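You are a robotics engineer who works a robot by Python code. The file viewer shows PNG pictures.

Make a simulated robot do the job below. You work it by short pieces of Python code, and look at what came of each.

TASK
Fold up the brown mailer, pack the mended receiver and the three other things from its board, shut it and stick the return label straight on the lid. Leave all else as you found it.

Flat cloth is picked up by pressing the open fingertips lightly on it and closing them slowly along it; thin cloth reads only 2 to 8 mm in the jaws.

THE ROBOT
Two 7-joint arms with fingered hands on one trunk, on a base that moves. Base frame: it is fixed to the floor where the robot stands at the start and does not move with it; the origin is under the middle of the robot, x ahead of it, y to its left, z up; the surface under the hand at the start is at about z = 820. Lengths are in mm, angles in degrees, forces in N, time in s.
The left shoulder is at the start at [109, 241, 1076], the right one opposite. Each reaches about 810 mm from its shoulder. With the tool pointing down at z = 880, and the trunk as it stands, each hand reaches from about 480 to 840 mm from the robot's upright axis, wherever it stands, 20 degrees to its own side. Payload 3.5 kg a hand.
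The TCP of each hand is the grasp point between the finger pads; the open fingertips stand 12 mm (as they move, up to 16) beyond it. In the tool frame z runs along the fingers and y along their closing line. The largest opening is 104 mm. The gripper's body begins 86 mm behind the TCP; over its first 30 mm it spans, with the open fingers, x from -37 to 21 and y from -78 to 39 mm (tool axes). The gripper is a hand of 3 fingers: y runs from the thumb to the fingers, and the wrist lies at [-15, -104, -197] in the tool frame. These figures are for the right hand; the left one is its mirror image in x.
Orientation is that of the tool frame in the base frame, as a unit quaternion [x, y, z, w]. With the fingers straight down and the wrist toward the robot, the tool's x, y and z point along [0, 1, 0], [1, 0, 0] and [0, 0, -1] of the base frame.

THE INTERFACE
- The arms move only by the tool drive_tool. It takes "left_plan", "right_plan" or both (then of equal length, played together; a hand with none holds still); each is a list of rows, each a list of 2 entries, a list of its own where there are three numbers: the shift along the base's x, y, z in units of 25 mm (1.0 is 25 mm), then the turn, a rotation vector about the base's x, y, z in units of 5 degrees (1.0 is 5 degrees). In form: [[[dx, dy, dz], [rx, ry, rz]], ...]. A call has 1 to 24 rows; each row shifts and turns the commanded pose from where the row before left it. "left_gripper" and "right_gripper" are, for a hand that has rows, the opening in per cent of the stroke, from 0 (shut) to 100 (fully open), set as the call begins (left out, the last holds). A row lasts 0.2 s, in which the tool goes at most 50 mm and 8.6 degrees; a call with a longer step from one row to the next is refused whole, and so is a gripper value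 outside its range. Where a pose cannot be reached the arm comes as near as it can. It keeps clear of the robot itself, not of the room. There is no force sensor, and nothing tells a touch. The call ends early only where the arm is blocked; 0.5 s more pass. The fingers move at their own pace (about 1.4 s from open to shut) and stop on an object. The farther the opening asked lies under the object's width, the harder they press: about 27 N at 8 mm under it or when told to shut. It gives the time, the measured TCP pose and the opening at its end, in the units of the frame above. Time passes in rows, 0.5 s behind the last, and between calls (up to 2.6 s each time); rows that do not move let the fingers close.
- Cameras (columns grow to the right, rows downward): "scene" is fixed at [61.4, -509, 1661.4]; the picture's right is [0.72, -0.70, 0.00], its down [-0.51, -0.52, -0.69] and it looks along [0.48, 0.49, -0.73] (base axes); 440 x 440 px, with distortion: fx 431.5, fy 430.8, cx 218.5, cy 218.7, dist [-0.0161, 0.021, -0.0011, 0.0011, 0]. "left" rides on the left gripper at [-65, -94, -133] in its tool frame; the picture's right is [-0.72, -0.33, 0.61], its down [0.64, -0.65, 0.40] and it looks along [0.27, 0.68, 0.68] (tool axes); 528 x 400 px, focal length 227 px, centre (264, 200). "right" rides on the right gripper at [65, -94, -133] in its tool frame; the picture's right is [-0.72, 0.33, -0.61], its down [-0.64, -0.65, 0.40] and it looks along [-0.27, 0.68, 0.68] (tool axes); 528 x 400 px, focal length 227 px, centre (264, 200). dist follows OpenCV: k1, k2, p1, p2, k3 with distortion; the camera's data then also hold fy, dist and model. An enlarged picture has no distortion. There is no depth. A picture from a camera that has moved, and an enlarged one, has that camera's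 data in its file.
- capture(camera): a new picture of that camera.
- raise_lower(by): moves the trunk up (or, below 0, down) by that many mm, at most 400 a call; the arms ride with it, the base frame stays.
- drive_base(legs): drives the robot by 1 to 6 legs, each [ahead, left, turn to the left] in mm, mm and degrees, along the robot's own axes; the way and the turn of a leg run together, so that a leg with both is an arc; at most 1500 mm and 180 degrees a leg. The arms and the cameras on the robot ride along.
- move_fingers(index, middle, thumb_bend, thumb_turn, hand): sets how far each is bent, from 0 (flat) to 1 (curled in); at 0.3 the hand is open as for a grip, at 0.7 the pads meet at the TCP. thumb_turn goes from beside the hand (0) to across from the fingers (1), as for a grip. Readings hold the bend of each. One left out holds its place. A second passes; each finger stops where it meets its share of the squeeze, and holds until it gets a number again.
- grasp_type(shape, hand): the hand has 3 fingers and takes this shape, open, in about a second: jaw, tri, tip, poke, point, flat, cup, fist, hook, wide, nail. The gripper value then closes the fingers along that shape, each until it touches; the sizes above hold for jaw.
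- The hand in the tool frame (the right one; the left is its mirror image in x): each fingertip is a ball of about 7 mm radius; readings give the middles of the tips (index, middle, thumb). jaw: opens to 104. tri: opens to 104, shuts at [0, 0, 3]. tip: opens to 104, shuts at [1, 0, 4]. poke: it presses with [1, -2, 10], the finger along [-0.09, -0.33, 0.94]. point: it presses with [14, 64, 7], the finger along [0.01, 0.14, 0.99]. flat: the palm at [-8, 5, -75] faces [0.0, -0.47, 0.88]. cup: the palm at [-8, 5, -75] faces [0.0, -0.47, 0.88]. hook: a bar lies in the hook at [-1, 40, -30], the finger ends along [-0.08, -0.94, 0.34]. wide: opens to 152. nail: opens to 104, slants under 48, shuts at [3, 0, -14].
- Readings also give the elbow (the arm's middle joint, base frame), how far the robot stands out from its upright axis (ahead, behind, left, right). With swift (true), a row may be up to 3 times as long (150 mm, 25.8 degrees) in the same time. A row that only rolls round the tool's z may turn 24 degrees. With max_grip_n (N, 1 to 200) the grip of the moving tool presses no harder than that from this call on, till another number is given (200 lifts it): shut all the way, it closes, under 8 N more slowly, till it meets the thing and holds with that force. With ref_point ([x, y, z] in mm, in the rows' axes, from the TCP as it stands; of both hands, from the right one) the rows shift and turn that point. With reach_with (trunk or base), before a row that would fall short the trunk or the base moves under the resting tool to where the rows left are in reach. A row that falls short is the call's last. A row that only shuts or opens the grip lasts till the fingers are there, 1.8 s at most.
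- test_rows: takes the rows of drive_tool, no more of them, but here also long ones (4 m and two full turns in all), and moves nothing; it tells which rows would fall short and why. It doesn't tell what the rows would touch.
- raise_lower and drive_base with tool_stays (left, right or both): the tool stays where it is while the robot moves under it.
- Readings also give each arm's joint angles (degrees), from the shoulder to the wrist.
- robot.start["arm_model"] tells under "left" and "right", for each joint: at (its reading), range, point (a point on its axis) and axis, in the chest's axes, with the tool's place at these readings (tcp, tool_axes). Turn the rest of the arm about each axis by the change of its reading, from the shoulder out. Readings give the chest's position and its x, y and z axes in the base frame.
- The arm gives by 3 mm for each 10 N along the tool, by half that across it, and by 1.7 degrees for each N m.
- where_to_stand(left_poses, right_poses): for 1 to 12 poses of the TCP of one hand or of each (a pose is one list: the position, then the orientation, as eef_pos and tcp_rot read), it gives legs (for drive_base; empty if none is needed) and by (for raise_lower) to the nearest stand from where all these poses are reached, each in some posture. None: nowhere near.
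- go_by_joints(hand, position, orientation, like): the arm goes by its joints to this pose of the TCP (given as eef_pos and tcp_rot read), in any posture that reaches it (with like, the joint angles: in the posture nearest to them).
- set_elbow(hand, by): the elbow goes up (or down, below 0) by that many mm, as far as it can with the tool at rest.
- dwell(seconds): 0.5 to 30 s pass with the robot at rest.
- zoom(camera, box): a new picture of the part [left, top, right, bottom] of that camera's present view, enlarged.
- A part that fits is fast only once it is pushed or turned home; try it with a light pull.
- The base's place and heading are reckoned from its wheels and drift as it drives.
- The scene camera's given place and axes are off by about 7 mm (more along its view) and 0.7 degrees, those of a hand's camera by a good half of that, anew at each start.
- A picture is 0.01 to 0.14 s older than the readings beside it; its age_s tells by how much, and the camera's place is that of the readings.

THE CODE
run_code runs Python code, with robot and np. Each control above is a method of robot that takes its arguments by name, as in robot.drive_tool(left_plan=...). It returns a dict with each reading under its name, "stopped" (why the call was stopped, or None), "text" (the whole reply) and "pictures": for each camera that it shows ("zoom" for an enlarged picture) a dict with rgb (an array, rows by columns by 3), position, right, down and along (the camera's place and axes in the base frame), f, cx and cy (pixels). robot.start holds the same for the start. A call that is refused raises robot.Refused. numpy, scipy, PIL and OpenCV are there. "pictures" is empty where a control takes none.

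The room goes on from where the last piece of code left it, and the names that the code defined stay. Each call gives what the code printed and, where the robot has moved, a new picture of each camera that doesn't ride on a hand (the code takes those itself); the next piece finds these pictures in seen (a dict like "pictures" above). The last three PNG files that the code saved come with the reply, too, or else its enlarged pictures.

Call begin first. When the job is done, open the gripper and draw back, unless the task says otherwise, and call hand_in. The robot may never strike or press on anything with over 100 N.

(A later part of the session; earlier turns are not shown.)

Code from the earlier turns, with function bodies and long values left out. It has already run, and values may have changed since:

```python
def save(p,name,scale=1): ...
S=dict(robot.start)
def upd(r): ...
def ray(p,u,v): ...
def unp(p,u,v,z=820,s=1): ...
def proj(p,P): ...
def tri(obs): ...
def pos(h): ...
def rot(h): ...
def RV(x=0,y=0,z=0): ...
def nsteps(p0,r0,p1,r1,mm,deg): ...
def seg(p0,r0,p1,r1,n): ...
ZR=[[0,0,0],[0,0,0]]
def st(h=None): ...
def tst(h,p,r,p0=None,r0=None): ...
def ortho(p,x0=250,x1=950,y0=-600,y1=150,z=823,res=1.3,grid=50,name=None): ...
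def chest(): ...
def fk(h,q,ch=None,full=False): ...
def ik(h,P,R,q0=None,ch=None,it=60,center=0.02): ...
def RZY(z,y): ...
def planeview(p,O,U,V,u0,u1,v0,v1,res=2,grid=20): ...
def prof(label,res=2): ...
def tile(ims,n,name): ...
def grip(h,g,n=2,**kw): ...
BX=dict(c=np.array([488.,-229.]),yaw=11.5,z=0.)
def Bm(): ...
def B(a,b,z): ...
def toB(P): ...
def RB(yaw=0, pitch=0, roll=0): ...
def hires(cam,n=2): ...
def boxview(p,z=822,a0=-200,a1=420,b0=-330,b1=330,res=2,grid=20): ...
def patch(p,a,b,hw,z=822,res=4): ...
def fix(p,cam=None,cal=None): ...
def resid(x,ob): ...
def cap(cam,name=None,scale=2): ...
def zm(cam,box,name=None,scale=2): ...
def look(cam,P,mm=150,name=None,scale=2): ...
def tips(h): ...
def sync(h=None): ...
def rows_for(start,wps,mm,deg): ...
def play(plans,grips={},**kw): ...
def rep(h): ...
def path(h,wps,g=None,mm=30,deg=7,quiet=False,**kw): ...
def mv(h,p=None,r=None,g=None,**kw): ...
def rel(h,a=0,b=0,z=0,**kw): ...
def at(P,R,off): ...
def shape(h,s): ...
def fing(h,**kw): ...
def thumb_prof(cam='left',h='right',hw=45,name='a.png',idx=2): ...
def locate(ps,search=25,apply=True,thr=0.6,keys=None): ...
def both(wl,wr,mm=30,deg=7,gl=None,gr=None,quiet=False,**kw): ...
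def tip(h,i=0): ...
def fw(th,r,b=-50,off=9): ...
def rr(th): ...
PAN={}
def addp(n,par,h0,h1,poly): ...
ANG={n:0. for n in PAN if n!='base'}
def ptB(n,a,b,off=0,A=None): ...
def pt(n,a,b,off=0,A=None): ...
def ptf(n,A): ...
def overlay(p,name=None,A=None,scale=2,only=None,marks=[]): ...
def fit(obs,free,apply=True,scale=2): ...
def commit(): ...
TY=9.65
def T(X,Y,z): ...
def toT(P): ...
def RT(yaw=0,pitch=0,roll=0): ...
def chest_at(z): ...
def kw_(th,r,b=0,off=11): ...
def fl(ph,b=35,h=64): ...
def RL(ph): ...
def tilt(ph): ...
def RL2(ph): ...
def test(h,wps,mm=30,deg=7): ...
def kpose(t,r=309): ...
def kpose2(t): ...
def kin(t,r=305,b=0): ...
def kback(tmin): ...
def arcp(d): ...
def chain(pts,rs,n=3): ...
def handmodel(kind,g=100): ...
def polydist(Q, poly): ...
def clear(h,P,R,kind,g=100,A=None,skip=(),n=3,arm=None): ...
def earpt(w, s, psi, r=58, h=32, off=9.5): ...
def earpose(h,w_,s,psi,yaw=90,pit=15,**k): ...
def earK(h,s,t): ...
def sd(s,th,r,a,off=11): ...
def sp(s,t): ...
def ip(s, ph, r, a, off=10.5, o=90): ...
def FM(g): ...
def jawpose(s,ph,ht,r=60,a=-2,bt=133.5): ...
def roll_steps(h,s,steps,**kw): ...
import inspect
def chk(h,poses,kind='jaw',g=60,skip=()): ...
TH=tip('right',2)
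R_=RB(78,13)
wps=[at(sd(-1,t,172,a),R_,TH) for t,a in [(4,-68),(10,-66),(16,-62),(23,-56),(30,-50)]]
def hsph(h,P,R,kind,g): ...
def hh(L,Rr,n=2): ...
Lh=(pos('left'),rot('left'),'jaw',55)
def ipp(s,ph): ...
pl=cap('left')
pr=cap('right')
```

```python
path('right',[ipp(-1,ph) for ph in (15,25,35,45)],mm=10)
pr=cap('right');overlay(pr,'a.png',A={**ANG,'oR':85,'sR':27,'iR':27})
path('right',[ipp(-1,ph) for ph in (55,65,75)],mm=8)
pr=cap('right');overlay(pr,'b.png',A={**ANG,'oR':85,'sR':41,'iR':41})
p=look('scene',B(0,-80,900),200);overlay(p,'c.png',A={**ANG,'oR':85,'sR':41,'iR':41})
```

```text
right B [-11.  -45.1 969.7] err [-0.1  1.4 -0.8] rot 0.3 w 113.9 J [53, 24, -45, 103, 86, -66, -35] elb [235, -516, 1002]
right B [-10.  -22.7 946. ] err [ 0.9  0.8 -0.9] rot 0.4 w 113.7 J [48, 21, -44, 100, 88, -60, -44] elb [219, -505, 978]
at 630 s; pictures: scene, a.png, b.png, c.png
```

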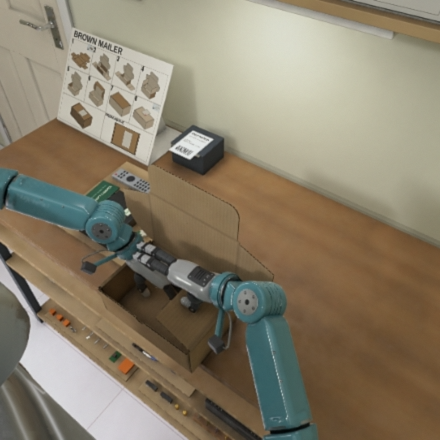

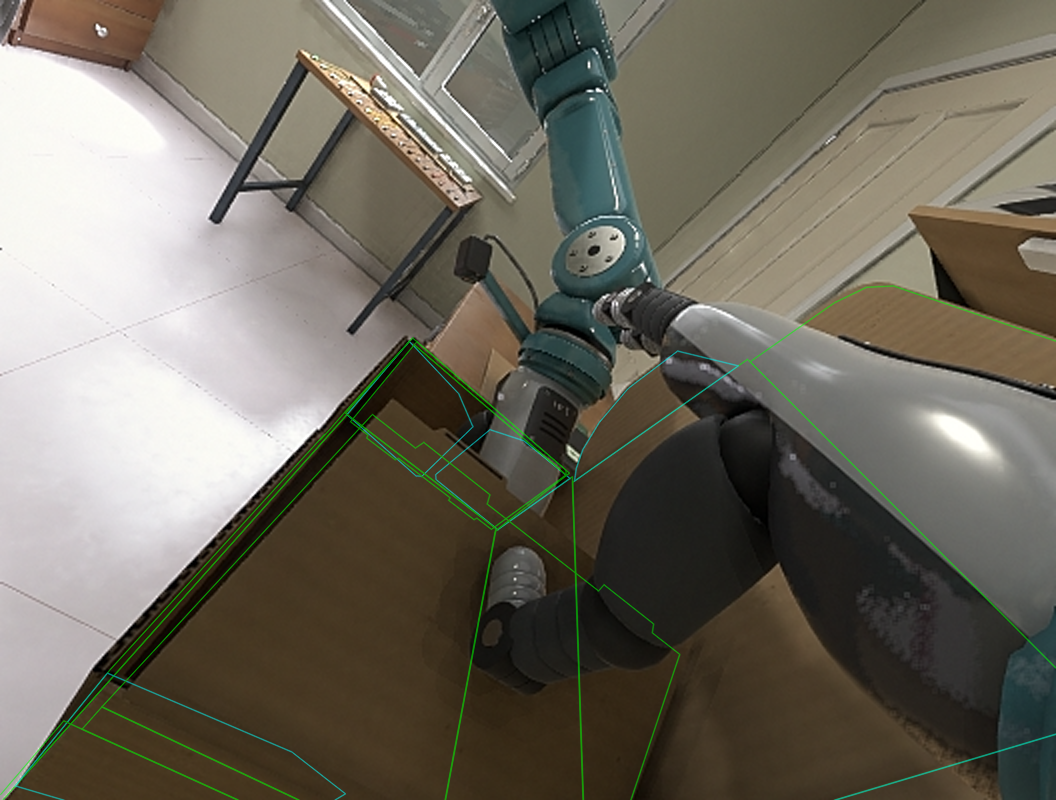

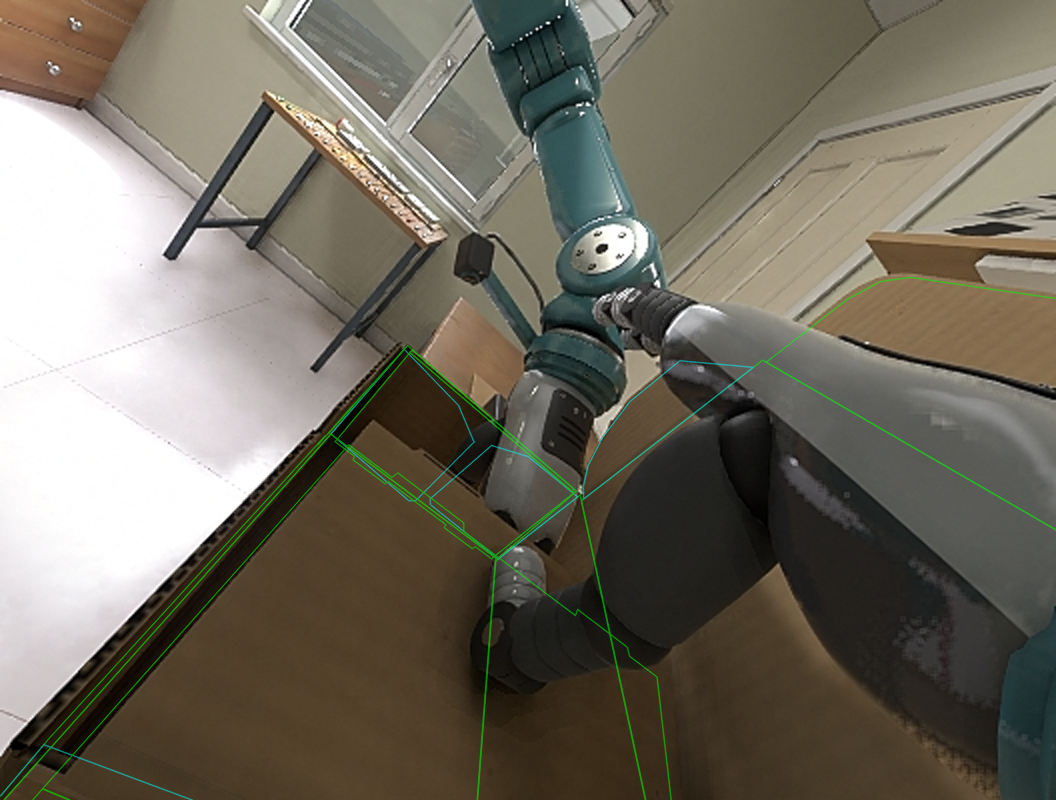

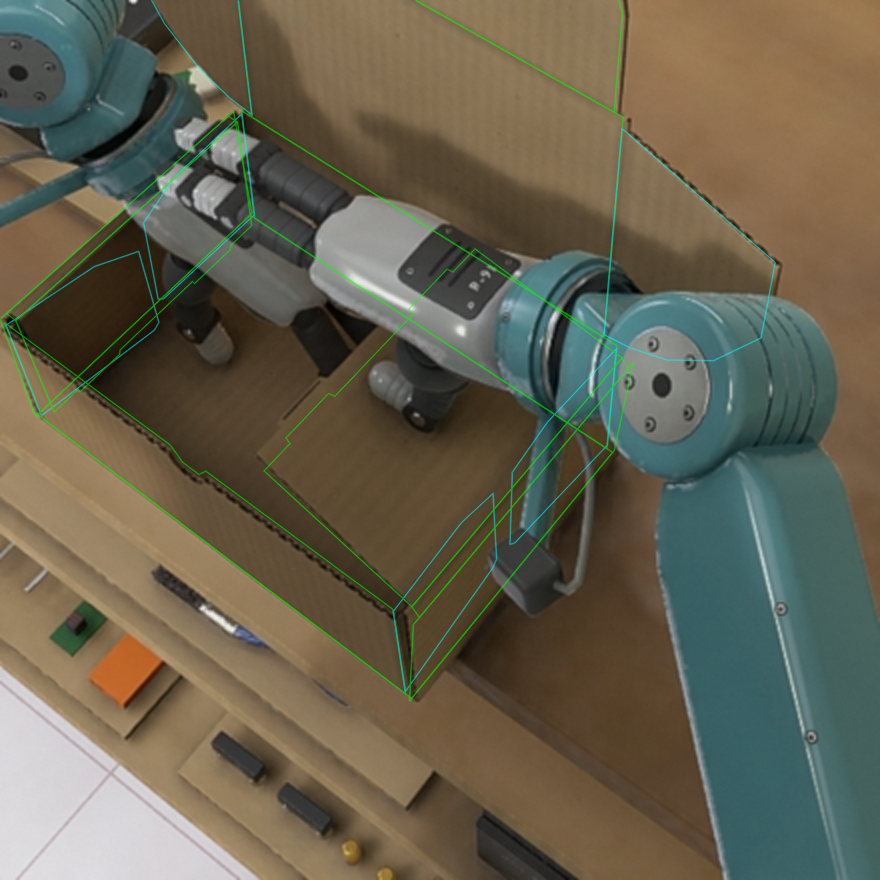

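```python
path('right',[ipp(-1,ph) for ph in (60,45,30)],mm=12,quiet=True)
mv('right',*at(B(-12,-135,1010),RB(90,20),TH),mm=12,quiet=True)
mv('right',*at(B(-12,-215,1035),RB(90,25),TH),mm=20)
shape('right','jaw');grip('right',65,4,max_grip_n=200);upd(robot.dwell(seconds=1));print(S['right_fingertips'])
A={**ANG,'oR':64,'sR':14,'iR':14}
pr=cap('right');overlay(pr,'b.png',A=A)
p=look('scene',B(0,-80,900),200);overlay(p,'c.png',A=A)
pl=cap('left');overlay(pl,'a.png',A=A)
```

```text
right B [ -12.2 -179.1 1033.7] err [-1.3  1.2 -1.8] rot 0.2 w 113.8 J [52, 41, -30, 107, 106, -76, -42] elb [216, -606, 1038]
[[6.4, 40.4, 4.1], [-11.1, 41.6, 3.3], [-0.1, -40.9, 3.0]]
at 638 s; pictures: scene, b.png, c.png, a.png
```

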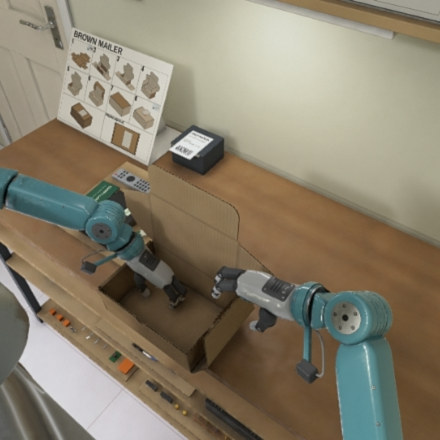

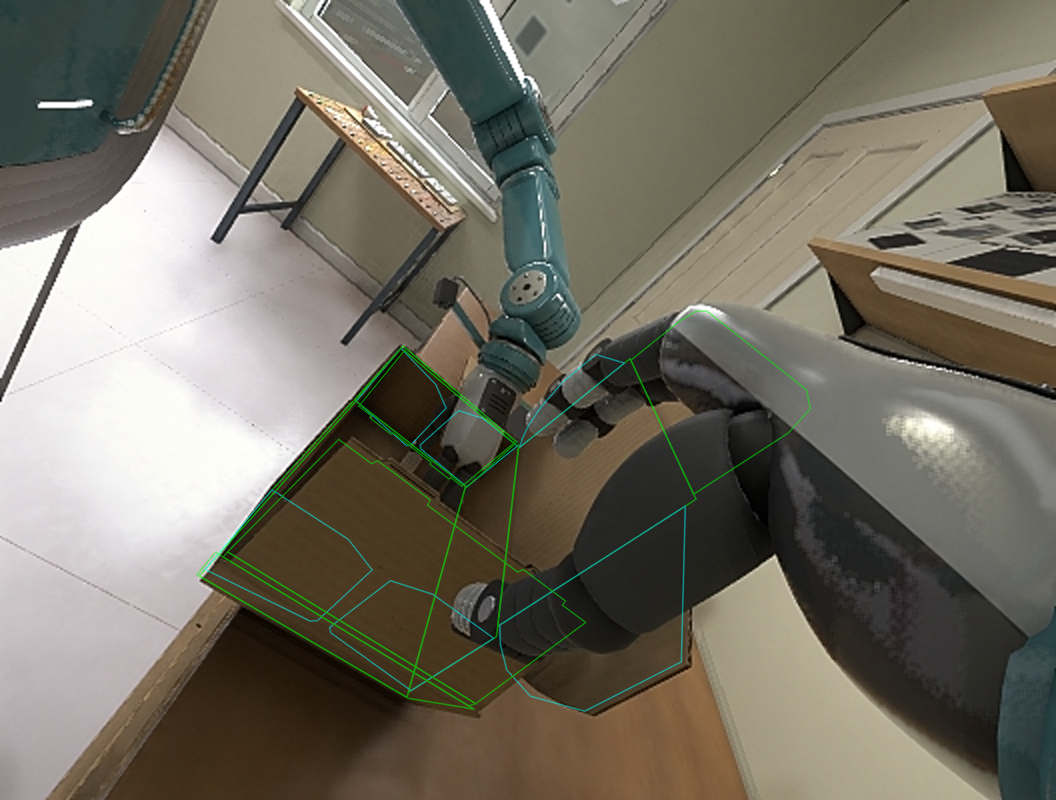

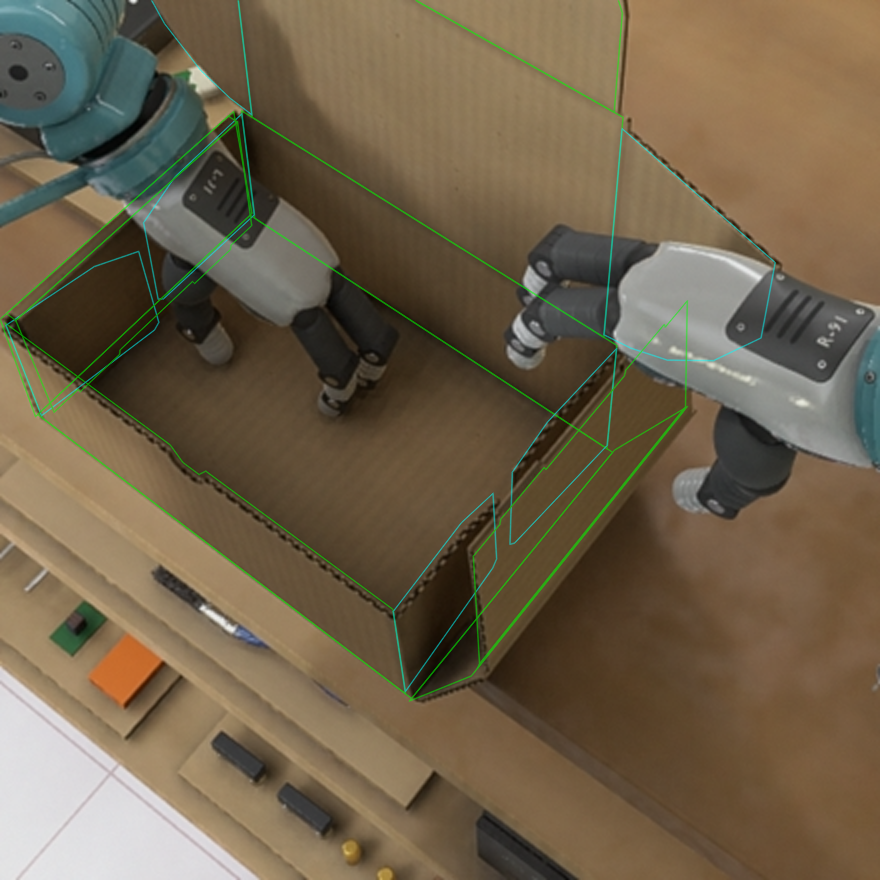

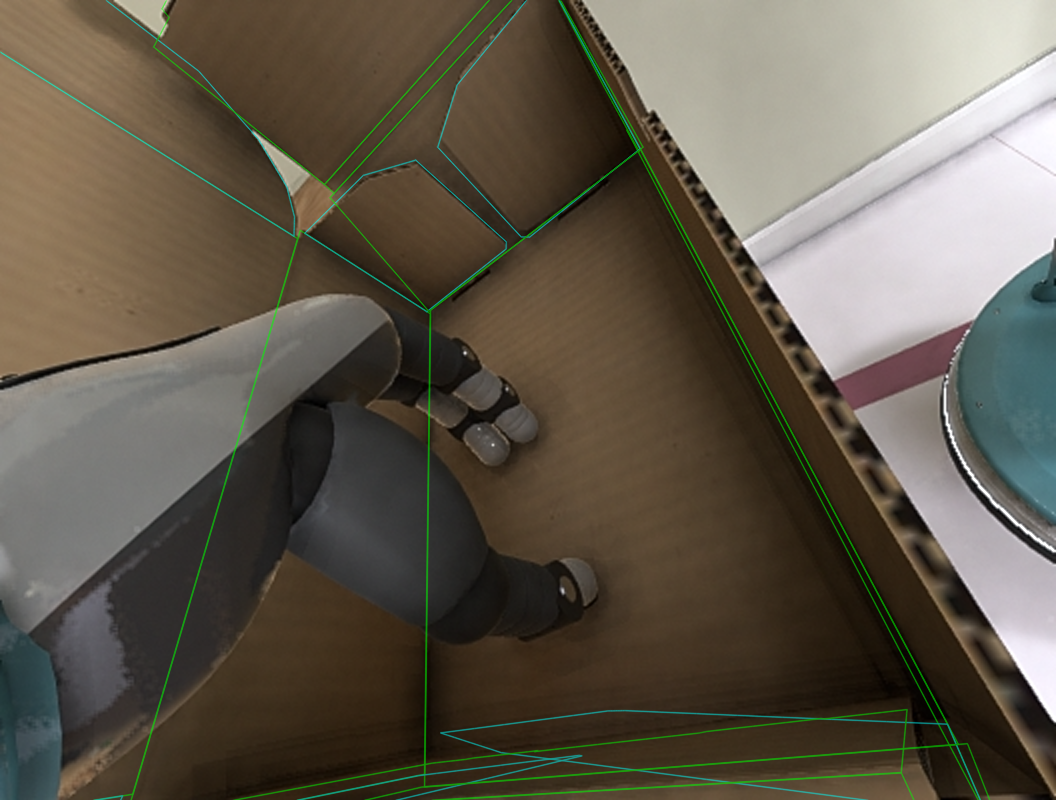

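```python
seq=[(31,62,35,32),(31,62,11,32),(33,70,10.5,32),(37,79,10.5,32),(44,87,10.5,31),(53,90,10.5,30),(63,90,10.5,28),(73,90,10.5,26),(82,90,10.5,25)]
wps=[at(ip(-1,ph,62,-2,off,o),RB(90,pi),FM(65)) for ph,o,off,pi in seq]
(Pj,Rj),gj,pj=jawpose(-1,92,70);print('jaw',gj,pj)
Lh=(pos('left'),rot('left'),'jaw',55)
for (ph,o,off,pi),(P,R_) in zip(seq+[(92,90,10,pj)],wps+[(Pj,Rj)]):
    print(ph,o,toB(P),clear('right',P,R_,'jaw',65,A={**ANG,'oR':o,'sR':ph/2,'iR':ph/2},n=4),hh(Lh,(P,R_,'jaw',65),1),np.round(ik('right',P,R_)[4][3]))
mv('right',wps[0][0]+[0,0,75],wps[0][1],mm=20,quiet=True)
path('right',wps[:1],mm=15)
path('right',wps[1:],mm=9)
p=look('scene',B(0,-80,900),200);overlay(p,'c.png',A={**ANG,'oR':90,'sR':41,'iR':41})
pr=cap('right');overlay(pr,'b.png',A={**ANG,'oR':90,'sR':41,'iR':41})
```

```text
jaw 64.27149521516554 21.617939224914522
31 62 [  -2.  -233.5  952.5] middle-iR 25 index-iR 25 middle-sR 62 index-sR 63 Lindex-Rmiddle 196 [ 167. -620. 1003.]
31 62 [  -2.  -209.5  951.3] middle-iR 1 index-iR 1 middle-sR 55 index-sR 55 Lindex-Rmiddle 172 [ 171. -610.  998.]
33 70 [  -2.  -185.9  956.7] middle-iR 0 index-iR 1 middle-sR 55 index-sR 55 Lindex-Rmiddle 152 [ 178. -599.  996.]
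37 79 [  -2.  -157.4  957.9] middle-iR 0 index-iR 1 thumb-iR 46 thumb-sR 46 Lindex-Rmiddle 127 [ 185. -585.  992.]
44 87 [  -2.  -129.3  953. ] middle-iR 0 index-iR 1 thumb-sR 31 thumb-iR 31 Lindex-Rmiddle 100 [ 193. -571.  989.]
53 90 [  -2.  -113.8  945.5] middle-iR 0 index-iR 1 thumb-sR 19 thumb-oR 19 Lindex-Rmiddle 82 [ 196. -561.  987.]
63 90 [  -2.  -106.6  938.3] middle-iR 0 index-iR 1 thumb-sR 10 thumb-oR 11 Lindex-Rmiddle 71 [ 201. -557.  989.]
73 90 [  -2.  -100.9  930. ] middle-iR 0 index-iR 1 thumb-oR 5 thumb-sR 5 Lindex-Rmiddle 61 [ 204. -553.  990.]
82 90 [ -2.  -97.  921.2] middle-iR 0 thumb-oR 1 index-iR 1 thumb-sR 4 Lindex-Rmiddle 53 [ 204. -550.  989.]
92 90 [ -2.  -96.7 912.1] middle-iR 0 index-iR 1 thumb-oR 2 thumb-sR 6 Lindex-Rmiddle 48 [ 209. -548.  993.]
right B [  -4.2 -231.9  951.6] err [-2.2  1.6 -0.9] rot 0.4 w 66.6 J [37, 43, -23, 96, 113, -76, -66] elb [168, -619, 1005]
right B [ -1.7 -96.3 920.1] err [ 0.3  0.7 -1.1] rot 0.2 w 66.6 J [45, 29, -40, 100, 92, -66, -50] elb [204, -548, 981]
at 646 s; pictures: scene, c.png, b.png
```

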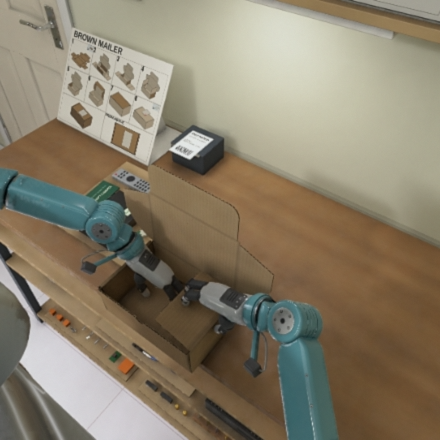

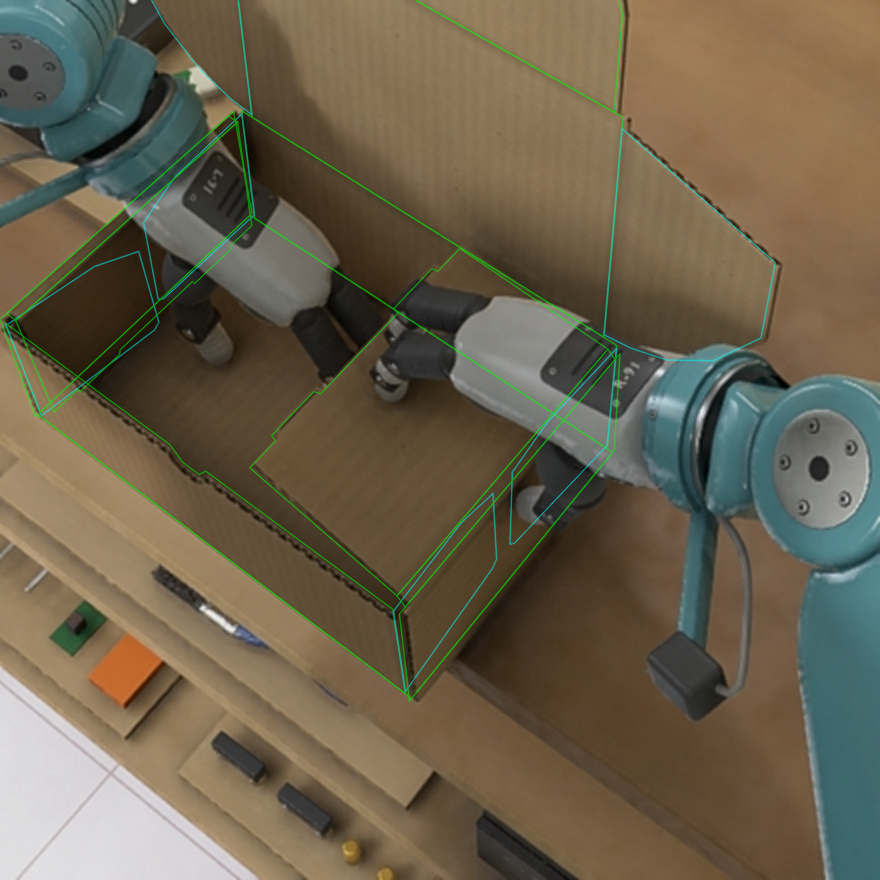

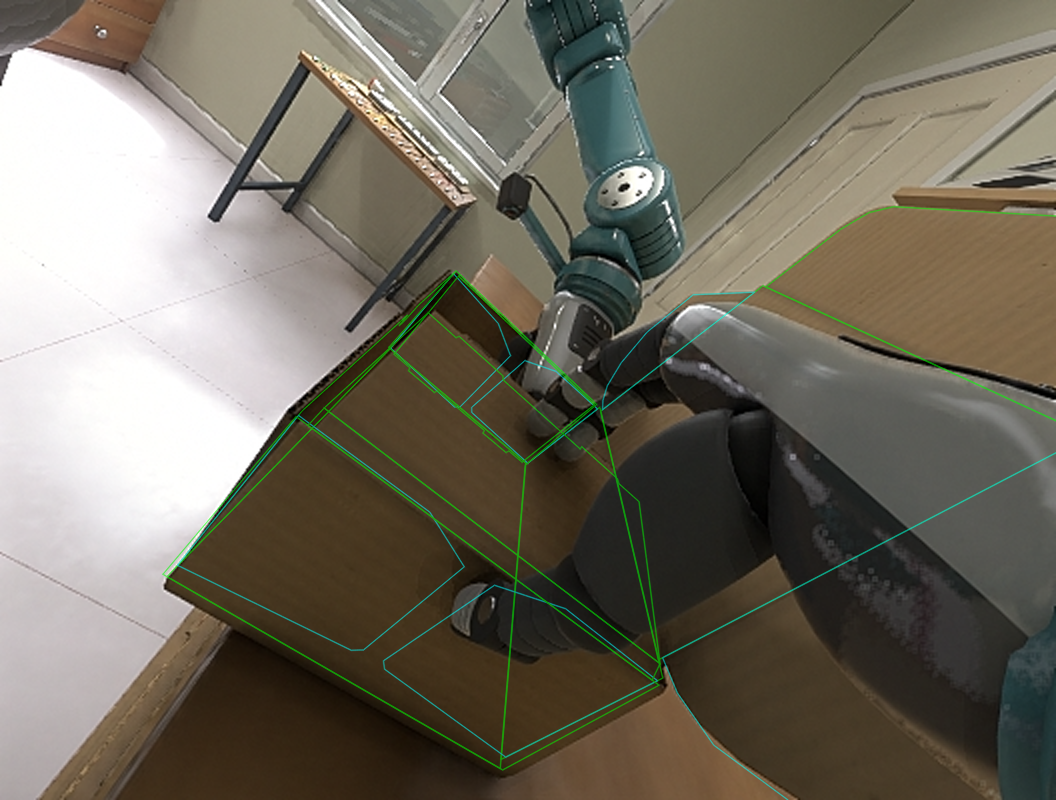

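```python
mv('right',Pj,Rj,mm=6,deg=3)
roll_steps('right',-1,[(106,63),(120,55)])
pl=cap('left');overlay(pl,'a.png',A={**ANG,'oR':90,'sR':60,'iR':60})
roll_steps('right',-1,[(134,47),(147,41),(158,36)])
pl=cap('left');overlay(pl,'b.png',A={**ANG,'oR':90,'sR':79,'iR':79})
p=look('left',B(0,-100,835),110,'c.png')
```

```text
right B [ -2.2 -95.7 911.7] err [-0.2  0.9 -0.4] rot 0.4 w 67.0 J [46, 28, -42, 99, 89, -67, -48] elb [209, -545, 985]
106 g 62 pit 16 w 65.1 err [-0.9  2.6 -0.6] [ -54.6  907.   -53.9  907.4 -131.9  886.2]
120 g 58 pit 11 w 51.3 err [-1.   0.1 -0.4] [ -65.7  890.6  -62.8  891.4 -129.6  879.5]
134 g 51 pit 7 w 52.5 err [-0.7  2.  -1.3] [ -65.2  876.8  -63.8  877.5 -131.6  869.5]
147 g 42 pit 3 w 42.7 err [0.8 1.9 0.2] [ -74.2  867.4  -72.9  868.5 -130.   865. ]
158 g 33 pit 1 w 33.3 err [-0.8  1.5 -0.6] [ -86.   860.7  -83.7  860.8 -128.3  860.9]
at 651 s; pictures: scene, a.png, b.png, c.png
```

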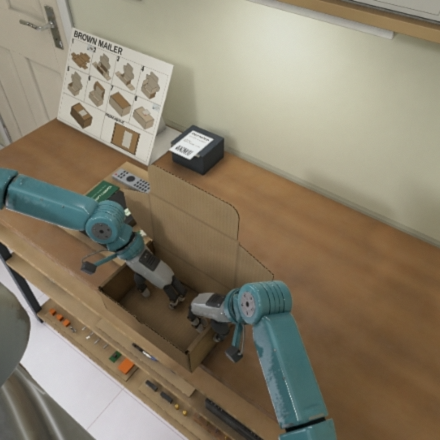

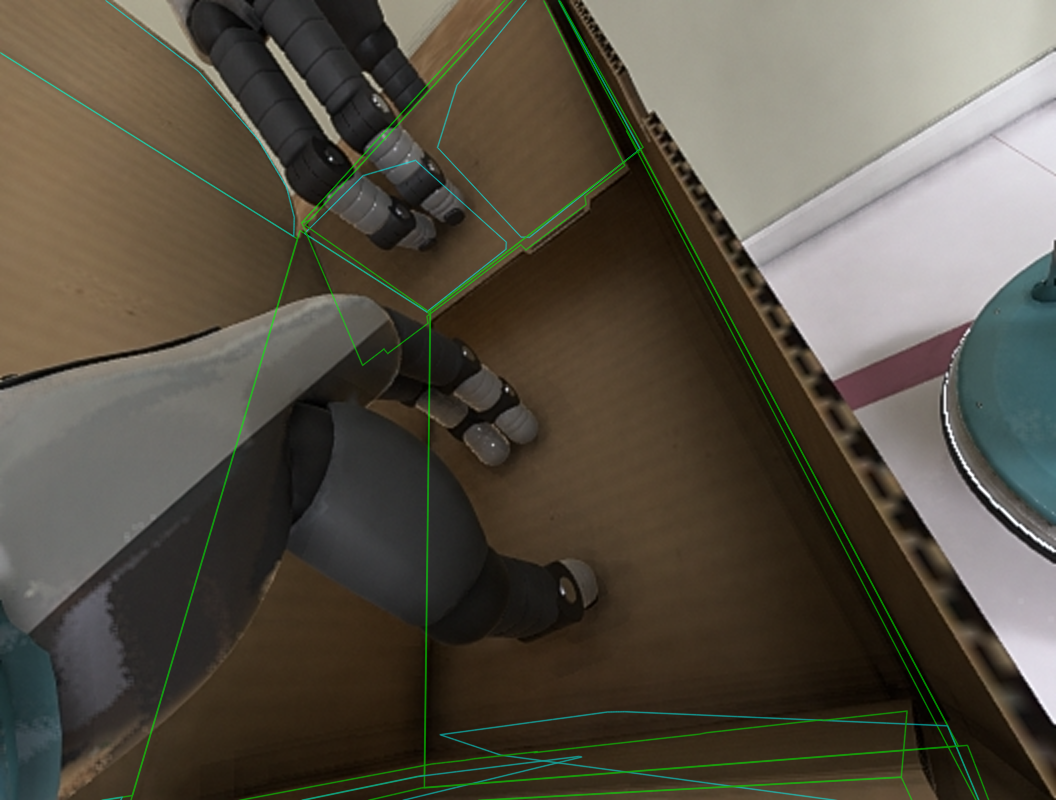

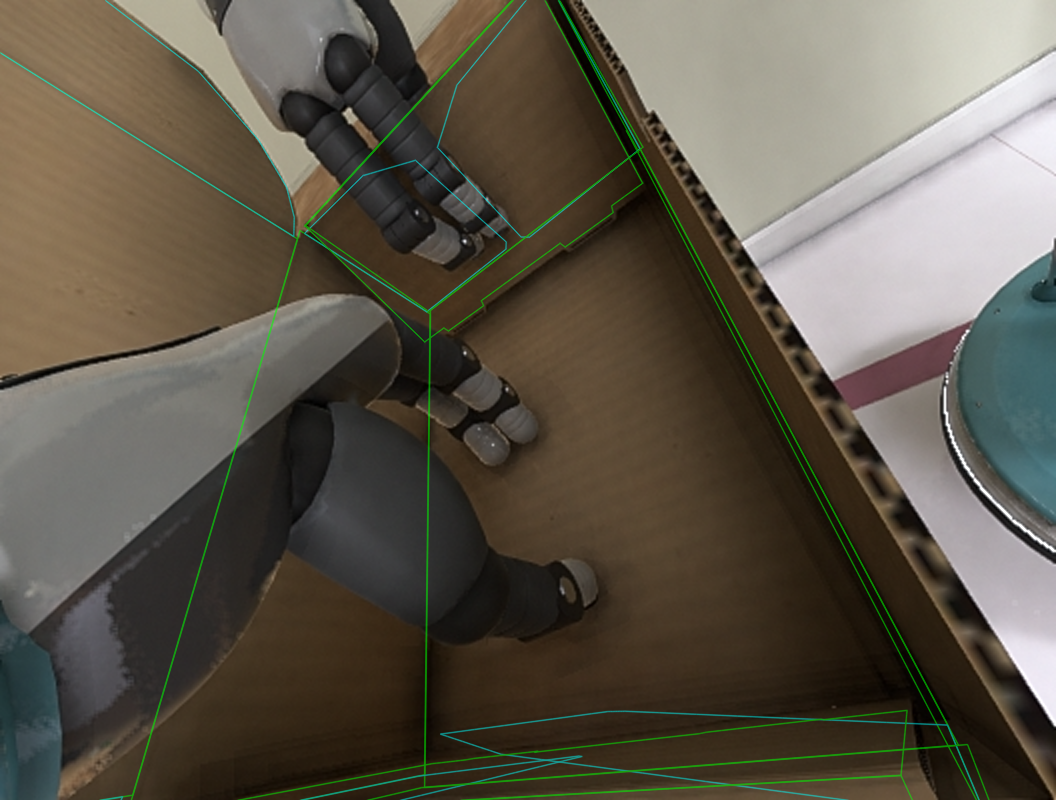

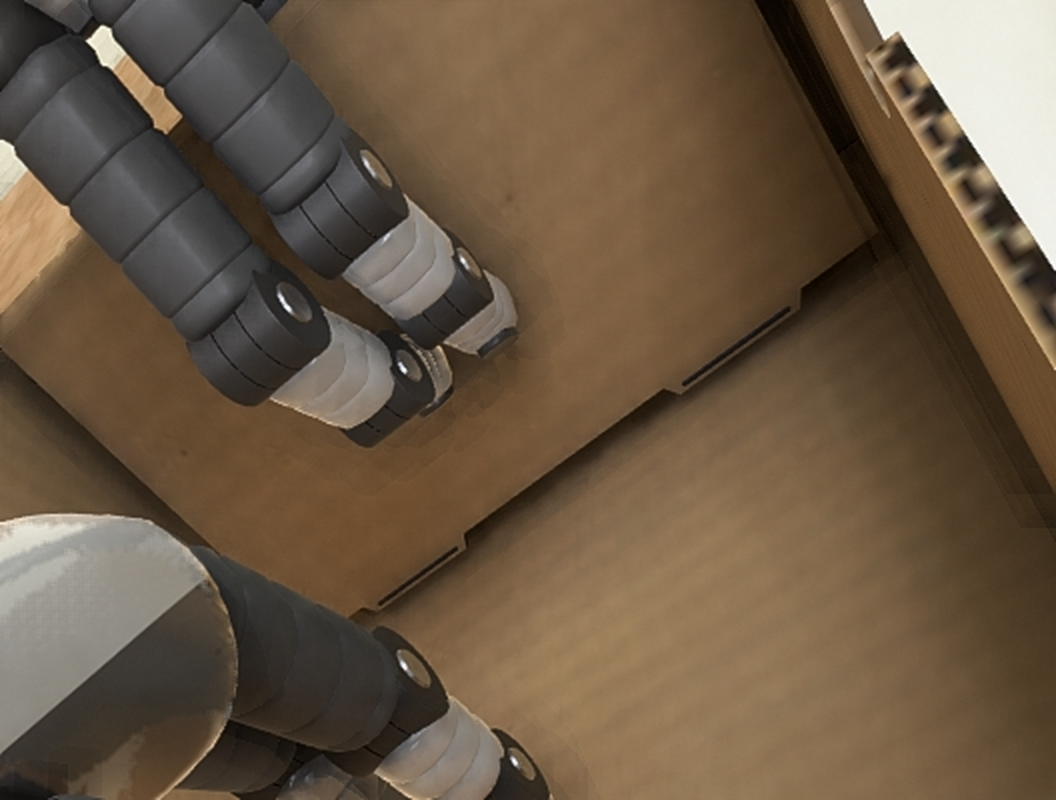

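```python
mv('right',B(-2,-112,843),RB(90,-3),mm=6,deg=3);print(toB(tips('right')))
p=look('left',B(0,-100,835),110,'a.png')
mv('right',B(-2,-117,843),RB(90,-3),g=0,mm=2);grip('right',0,3);rep('right');print(toB(tips('right')))
p=look('left',B(0,-100,835),110,'b.png')
```

```text
right B [  -1.6 -110.1  841.9] err [ 0.4  1.9 -1.1] rot 0.3 w 31.6 J [53, 24, -55, 95, 70, -75, -37] elb [230, -514, 1001]
[[  -8.5  -85.   836.3]
 [   9.6  -86.3  836.8]
 [  -1.4 -135.3  839.4]]
right B [  -2.8 -119.1  839.3] err [-0.8 -2.1 -3.7] rot 0.6 w 22.7 J [53, 25, -55, 95, 71, -76, -37] elb [233, -519, 1001]
right B [  -0.7 -117.5  839.9] err [ 1.3 -0.5 -3.1] rot 0.7 w 12.8 J [53, 25, -55, 95, 71, -76, -37] elb [233, -519, 1001]
[[  -7.1 -107.3  836.8]
 [  10.5 -105.7  838.6]
 [  -1.3 -125.4  839.2]]
at 655 s; pictures: scene, a.png, b.png
```

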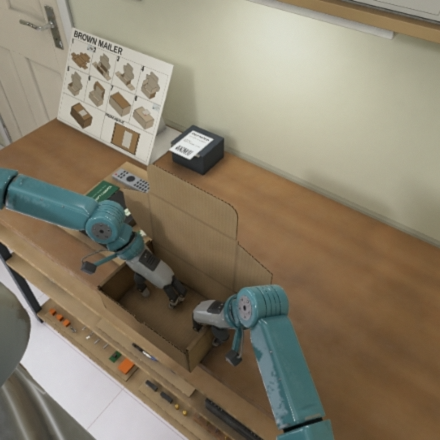

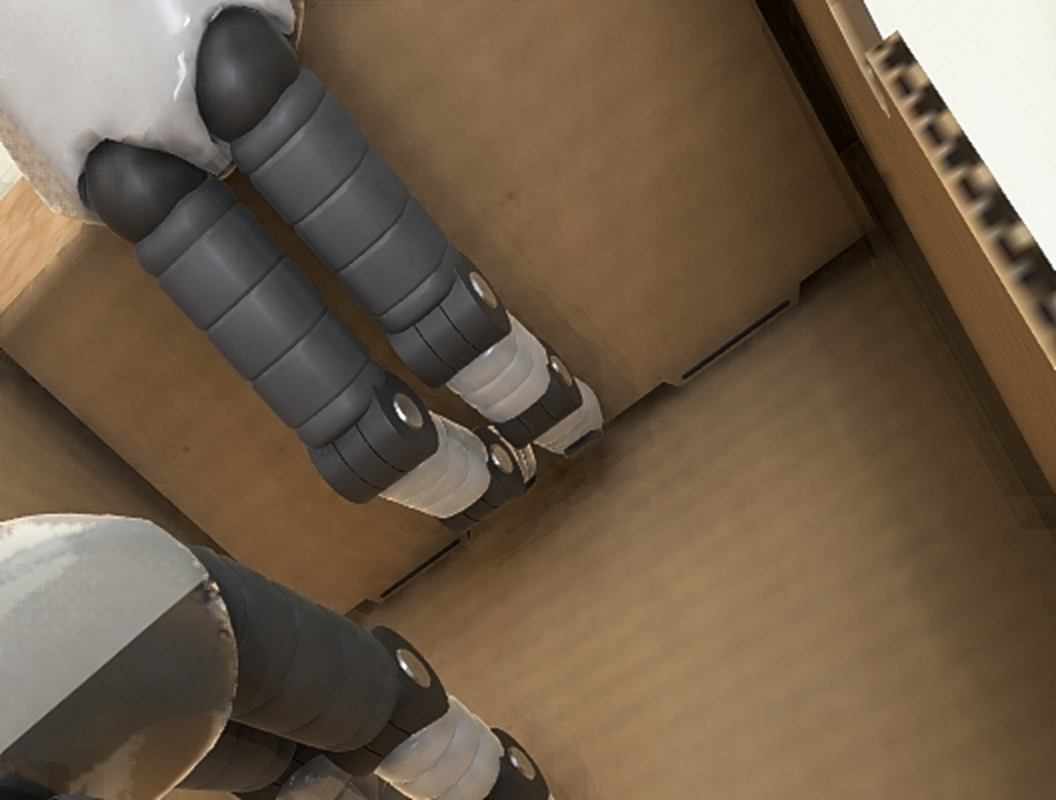

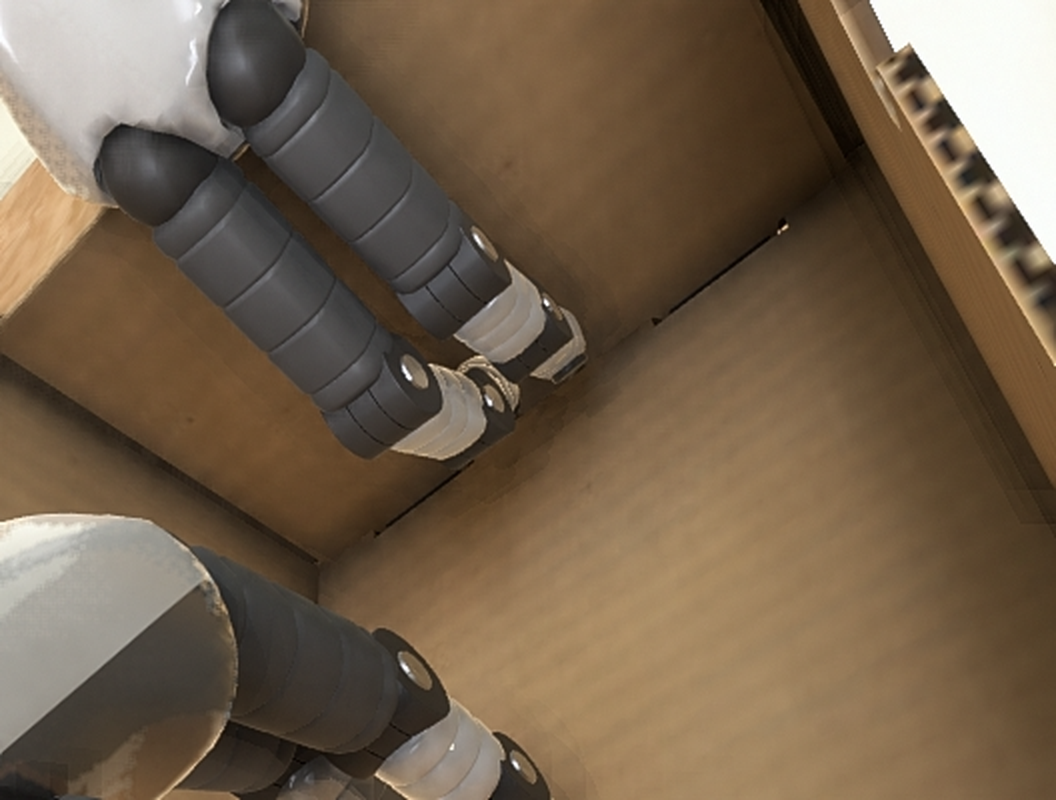

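```python
grip('right',36,3);sync('right')
mv('right',B(0,-120,900),RB(90,0),mm=15,quiet=True)
mv('right',B(0,-120,945),RB(90,0),mm=20)
ANG.update(oR=90,sR=90,iR=90,eFR=90,eKR=90,eFL=90,eKL=90,F=90,K=89)
p=look('left',B(0,-100,850),130,'a.png')
rel('left',0,0,20,quiet=True);sync('left')
mv('left',B(0,44,950),RB(-80),quiet=True)
mv('left',B(0,120,950),RB(-90),g=36)
p=look('scene',B(0,0,900),230);overlay(p,'b.png')
print(PAN['dR']['poly'],PAN['tuck']['poly'],PAN['lid']['poly'],PAN['F']['poly'])
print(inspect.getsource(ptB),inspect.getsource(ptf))
```

```text
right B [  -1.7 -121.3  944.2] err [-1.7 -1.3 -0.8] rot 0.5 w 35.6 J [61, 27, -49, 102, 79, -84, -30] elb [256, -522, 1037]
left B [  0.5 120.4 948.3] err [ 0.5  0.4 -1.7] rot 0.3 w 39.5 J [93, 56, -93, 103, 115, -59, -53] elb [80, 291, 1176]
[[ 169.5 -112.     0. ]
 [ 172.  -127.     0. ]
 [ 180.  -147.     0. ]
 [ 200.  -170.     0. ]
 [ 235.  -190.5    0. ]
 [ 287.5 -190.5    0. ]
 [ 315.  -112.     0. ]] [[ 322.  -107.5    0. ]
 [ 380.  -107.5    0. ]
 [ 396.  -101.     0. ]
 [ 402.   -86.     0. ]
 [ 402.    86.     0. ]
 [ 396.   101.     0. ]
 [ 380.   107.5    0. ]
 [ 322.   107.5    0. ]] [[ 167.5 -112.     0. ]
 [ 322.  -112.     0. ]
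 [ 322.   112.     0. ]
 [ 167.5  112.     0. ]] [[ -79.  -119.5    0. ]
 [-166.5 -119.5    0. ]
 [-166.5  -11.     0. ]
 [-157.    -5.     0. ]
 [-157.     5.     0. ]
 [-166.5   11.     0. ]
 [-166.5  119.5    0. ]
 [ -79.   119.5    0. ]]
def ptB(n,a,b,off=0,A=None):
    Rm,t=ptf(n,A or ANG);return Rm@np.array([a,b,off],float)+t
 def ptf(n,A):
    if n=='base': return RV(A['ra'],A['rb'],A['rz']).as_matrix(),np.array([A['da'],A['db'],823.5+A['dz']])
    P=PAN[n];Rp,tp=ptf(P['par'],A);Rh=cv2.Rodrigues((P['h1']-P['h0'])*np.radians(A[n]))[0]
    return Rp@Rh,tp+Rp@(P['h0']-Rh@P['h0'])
at 661 s; pictures: scene, a.png, b.png
```

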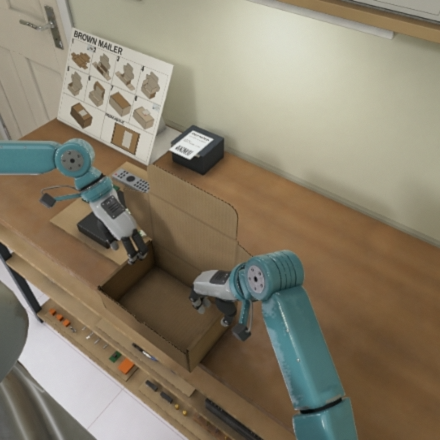

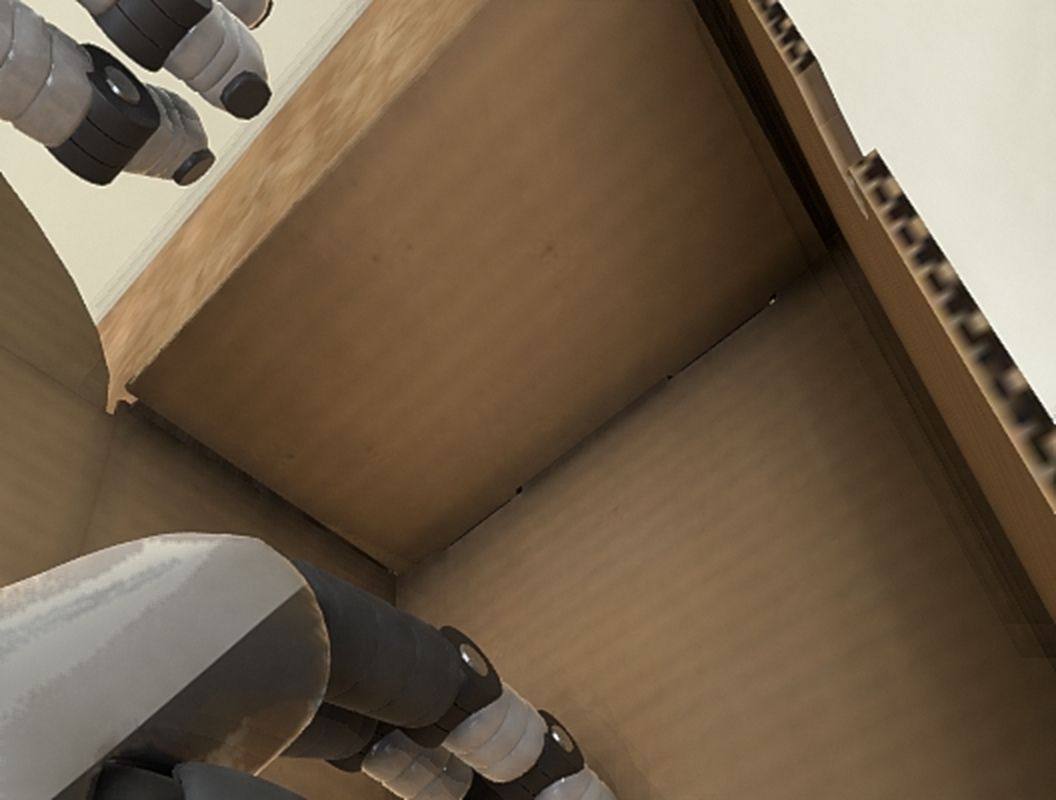

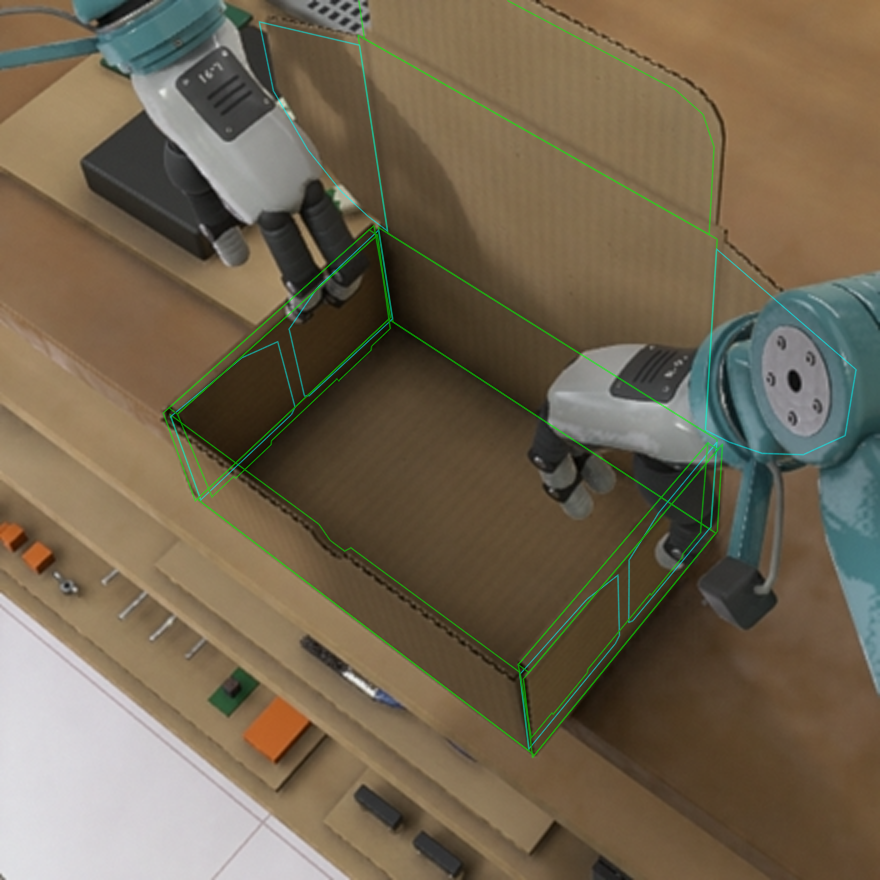

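```python
ANG.update(F=87,K=87.5)
sync('left');sync('right')
both([(B(0,120,864),RB(-90))],[(B(0,-120,864),RB(90))],mm=15,gl=36,gr=36)
r=upd(robot.drive_tool(left_plan=[ZR]*3,right_plan=[ZR]*3,left_gripper=0,right_gripper=0,max_grip_n=27));rep('left');rep('right')
print(toB(tips('left')),toB(tips('right')))
c=T(442,55,0)[:2];BX['c']=c;BX['yaw']=TY
both([(B(0,120,864.5),RB(-90))],[(B(0,-120,864.5),RB(90))],mm=8)
r=upd(robot.drive_tool(left_plan=[ZR]*3,right_plan=[ZR]*3,left_gripper=30,right_gripper=30))
both([(B(0,120,960),RB(-90))],[(B(0,-120,960),RB(90))],mm=20)
p=look('scene',B(0,0,900),230);overlay(p,'b.png')
pl=cap('left');overlay(pl,'a.png')
pr=cap('right');overlay(pr,'c.png')
```

```text
left B [  0.6 120.3 864. ] err [ 0.6  0.3 -0. ] rot 0.4 w 35.3 J [86, 54, -97, 99, 112, -50, -59] elb [87, 282, 1142]
right B [  -1.3 -120.   863.7] err [-1.3  0.  -0.3] rot 0.1 w 35.6 J [53, 27, -52, 98, 74, -76, -38] elb [230, -530, 1002]
left B [  0.6 120.2 864.1] err [0.6 0.2 0.1] rot 0.3 w 2.2 J [86, 54, -97, 99, 112, -50, -59] elb [87, 282, 1142]
right B [  -1.4 -120.   863.7] err [-1.4 -0.  -0.3] rot 0.1 w 2.2 J [53, 27, -52, 98, 74, -76, -38] elb [230, -530, 1002]
[[ -4.9 111.7 859.4]
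 [ 11.5 110.9 860. ]
 [  0.2 130.4 862. ]] [[  -7.3 -112.8  859.6]
 [   8.6 -111.5  859.6]
 [  -1.9 -131.   860.5]]
left B [  0.1 120.1 864.9] err [0.1 0.1 0.4] rot 0.2 w 2.1 J [84, 44, -93, 81, 116, -57, -66] elb [129, 252, 1132]
right B [  -0.  -118.6  863.6] err [-0.   1.4 -0.9] rot 0.5 w 0.7 J [60, 20, -51, 77, 78, -77, -50] elb [254, -495, 1024]
left B [  0.8 120.6 960.6] err [0.8 0.6 0.6] rot 0.0 w 30.7 J [96, 47, -92, 86, 120, -64, -58] elb [124, 262, 1179]
right B [   0.9 -117.6  961.3] err [0.9 2.4 1.3] rot 0.6 w 31.0 J [69, 21, -49, 83, 83, -85, -41] elb [278, -494, 1062]
at 671 s; pictures: scene, b.png, a.png, c.png
```

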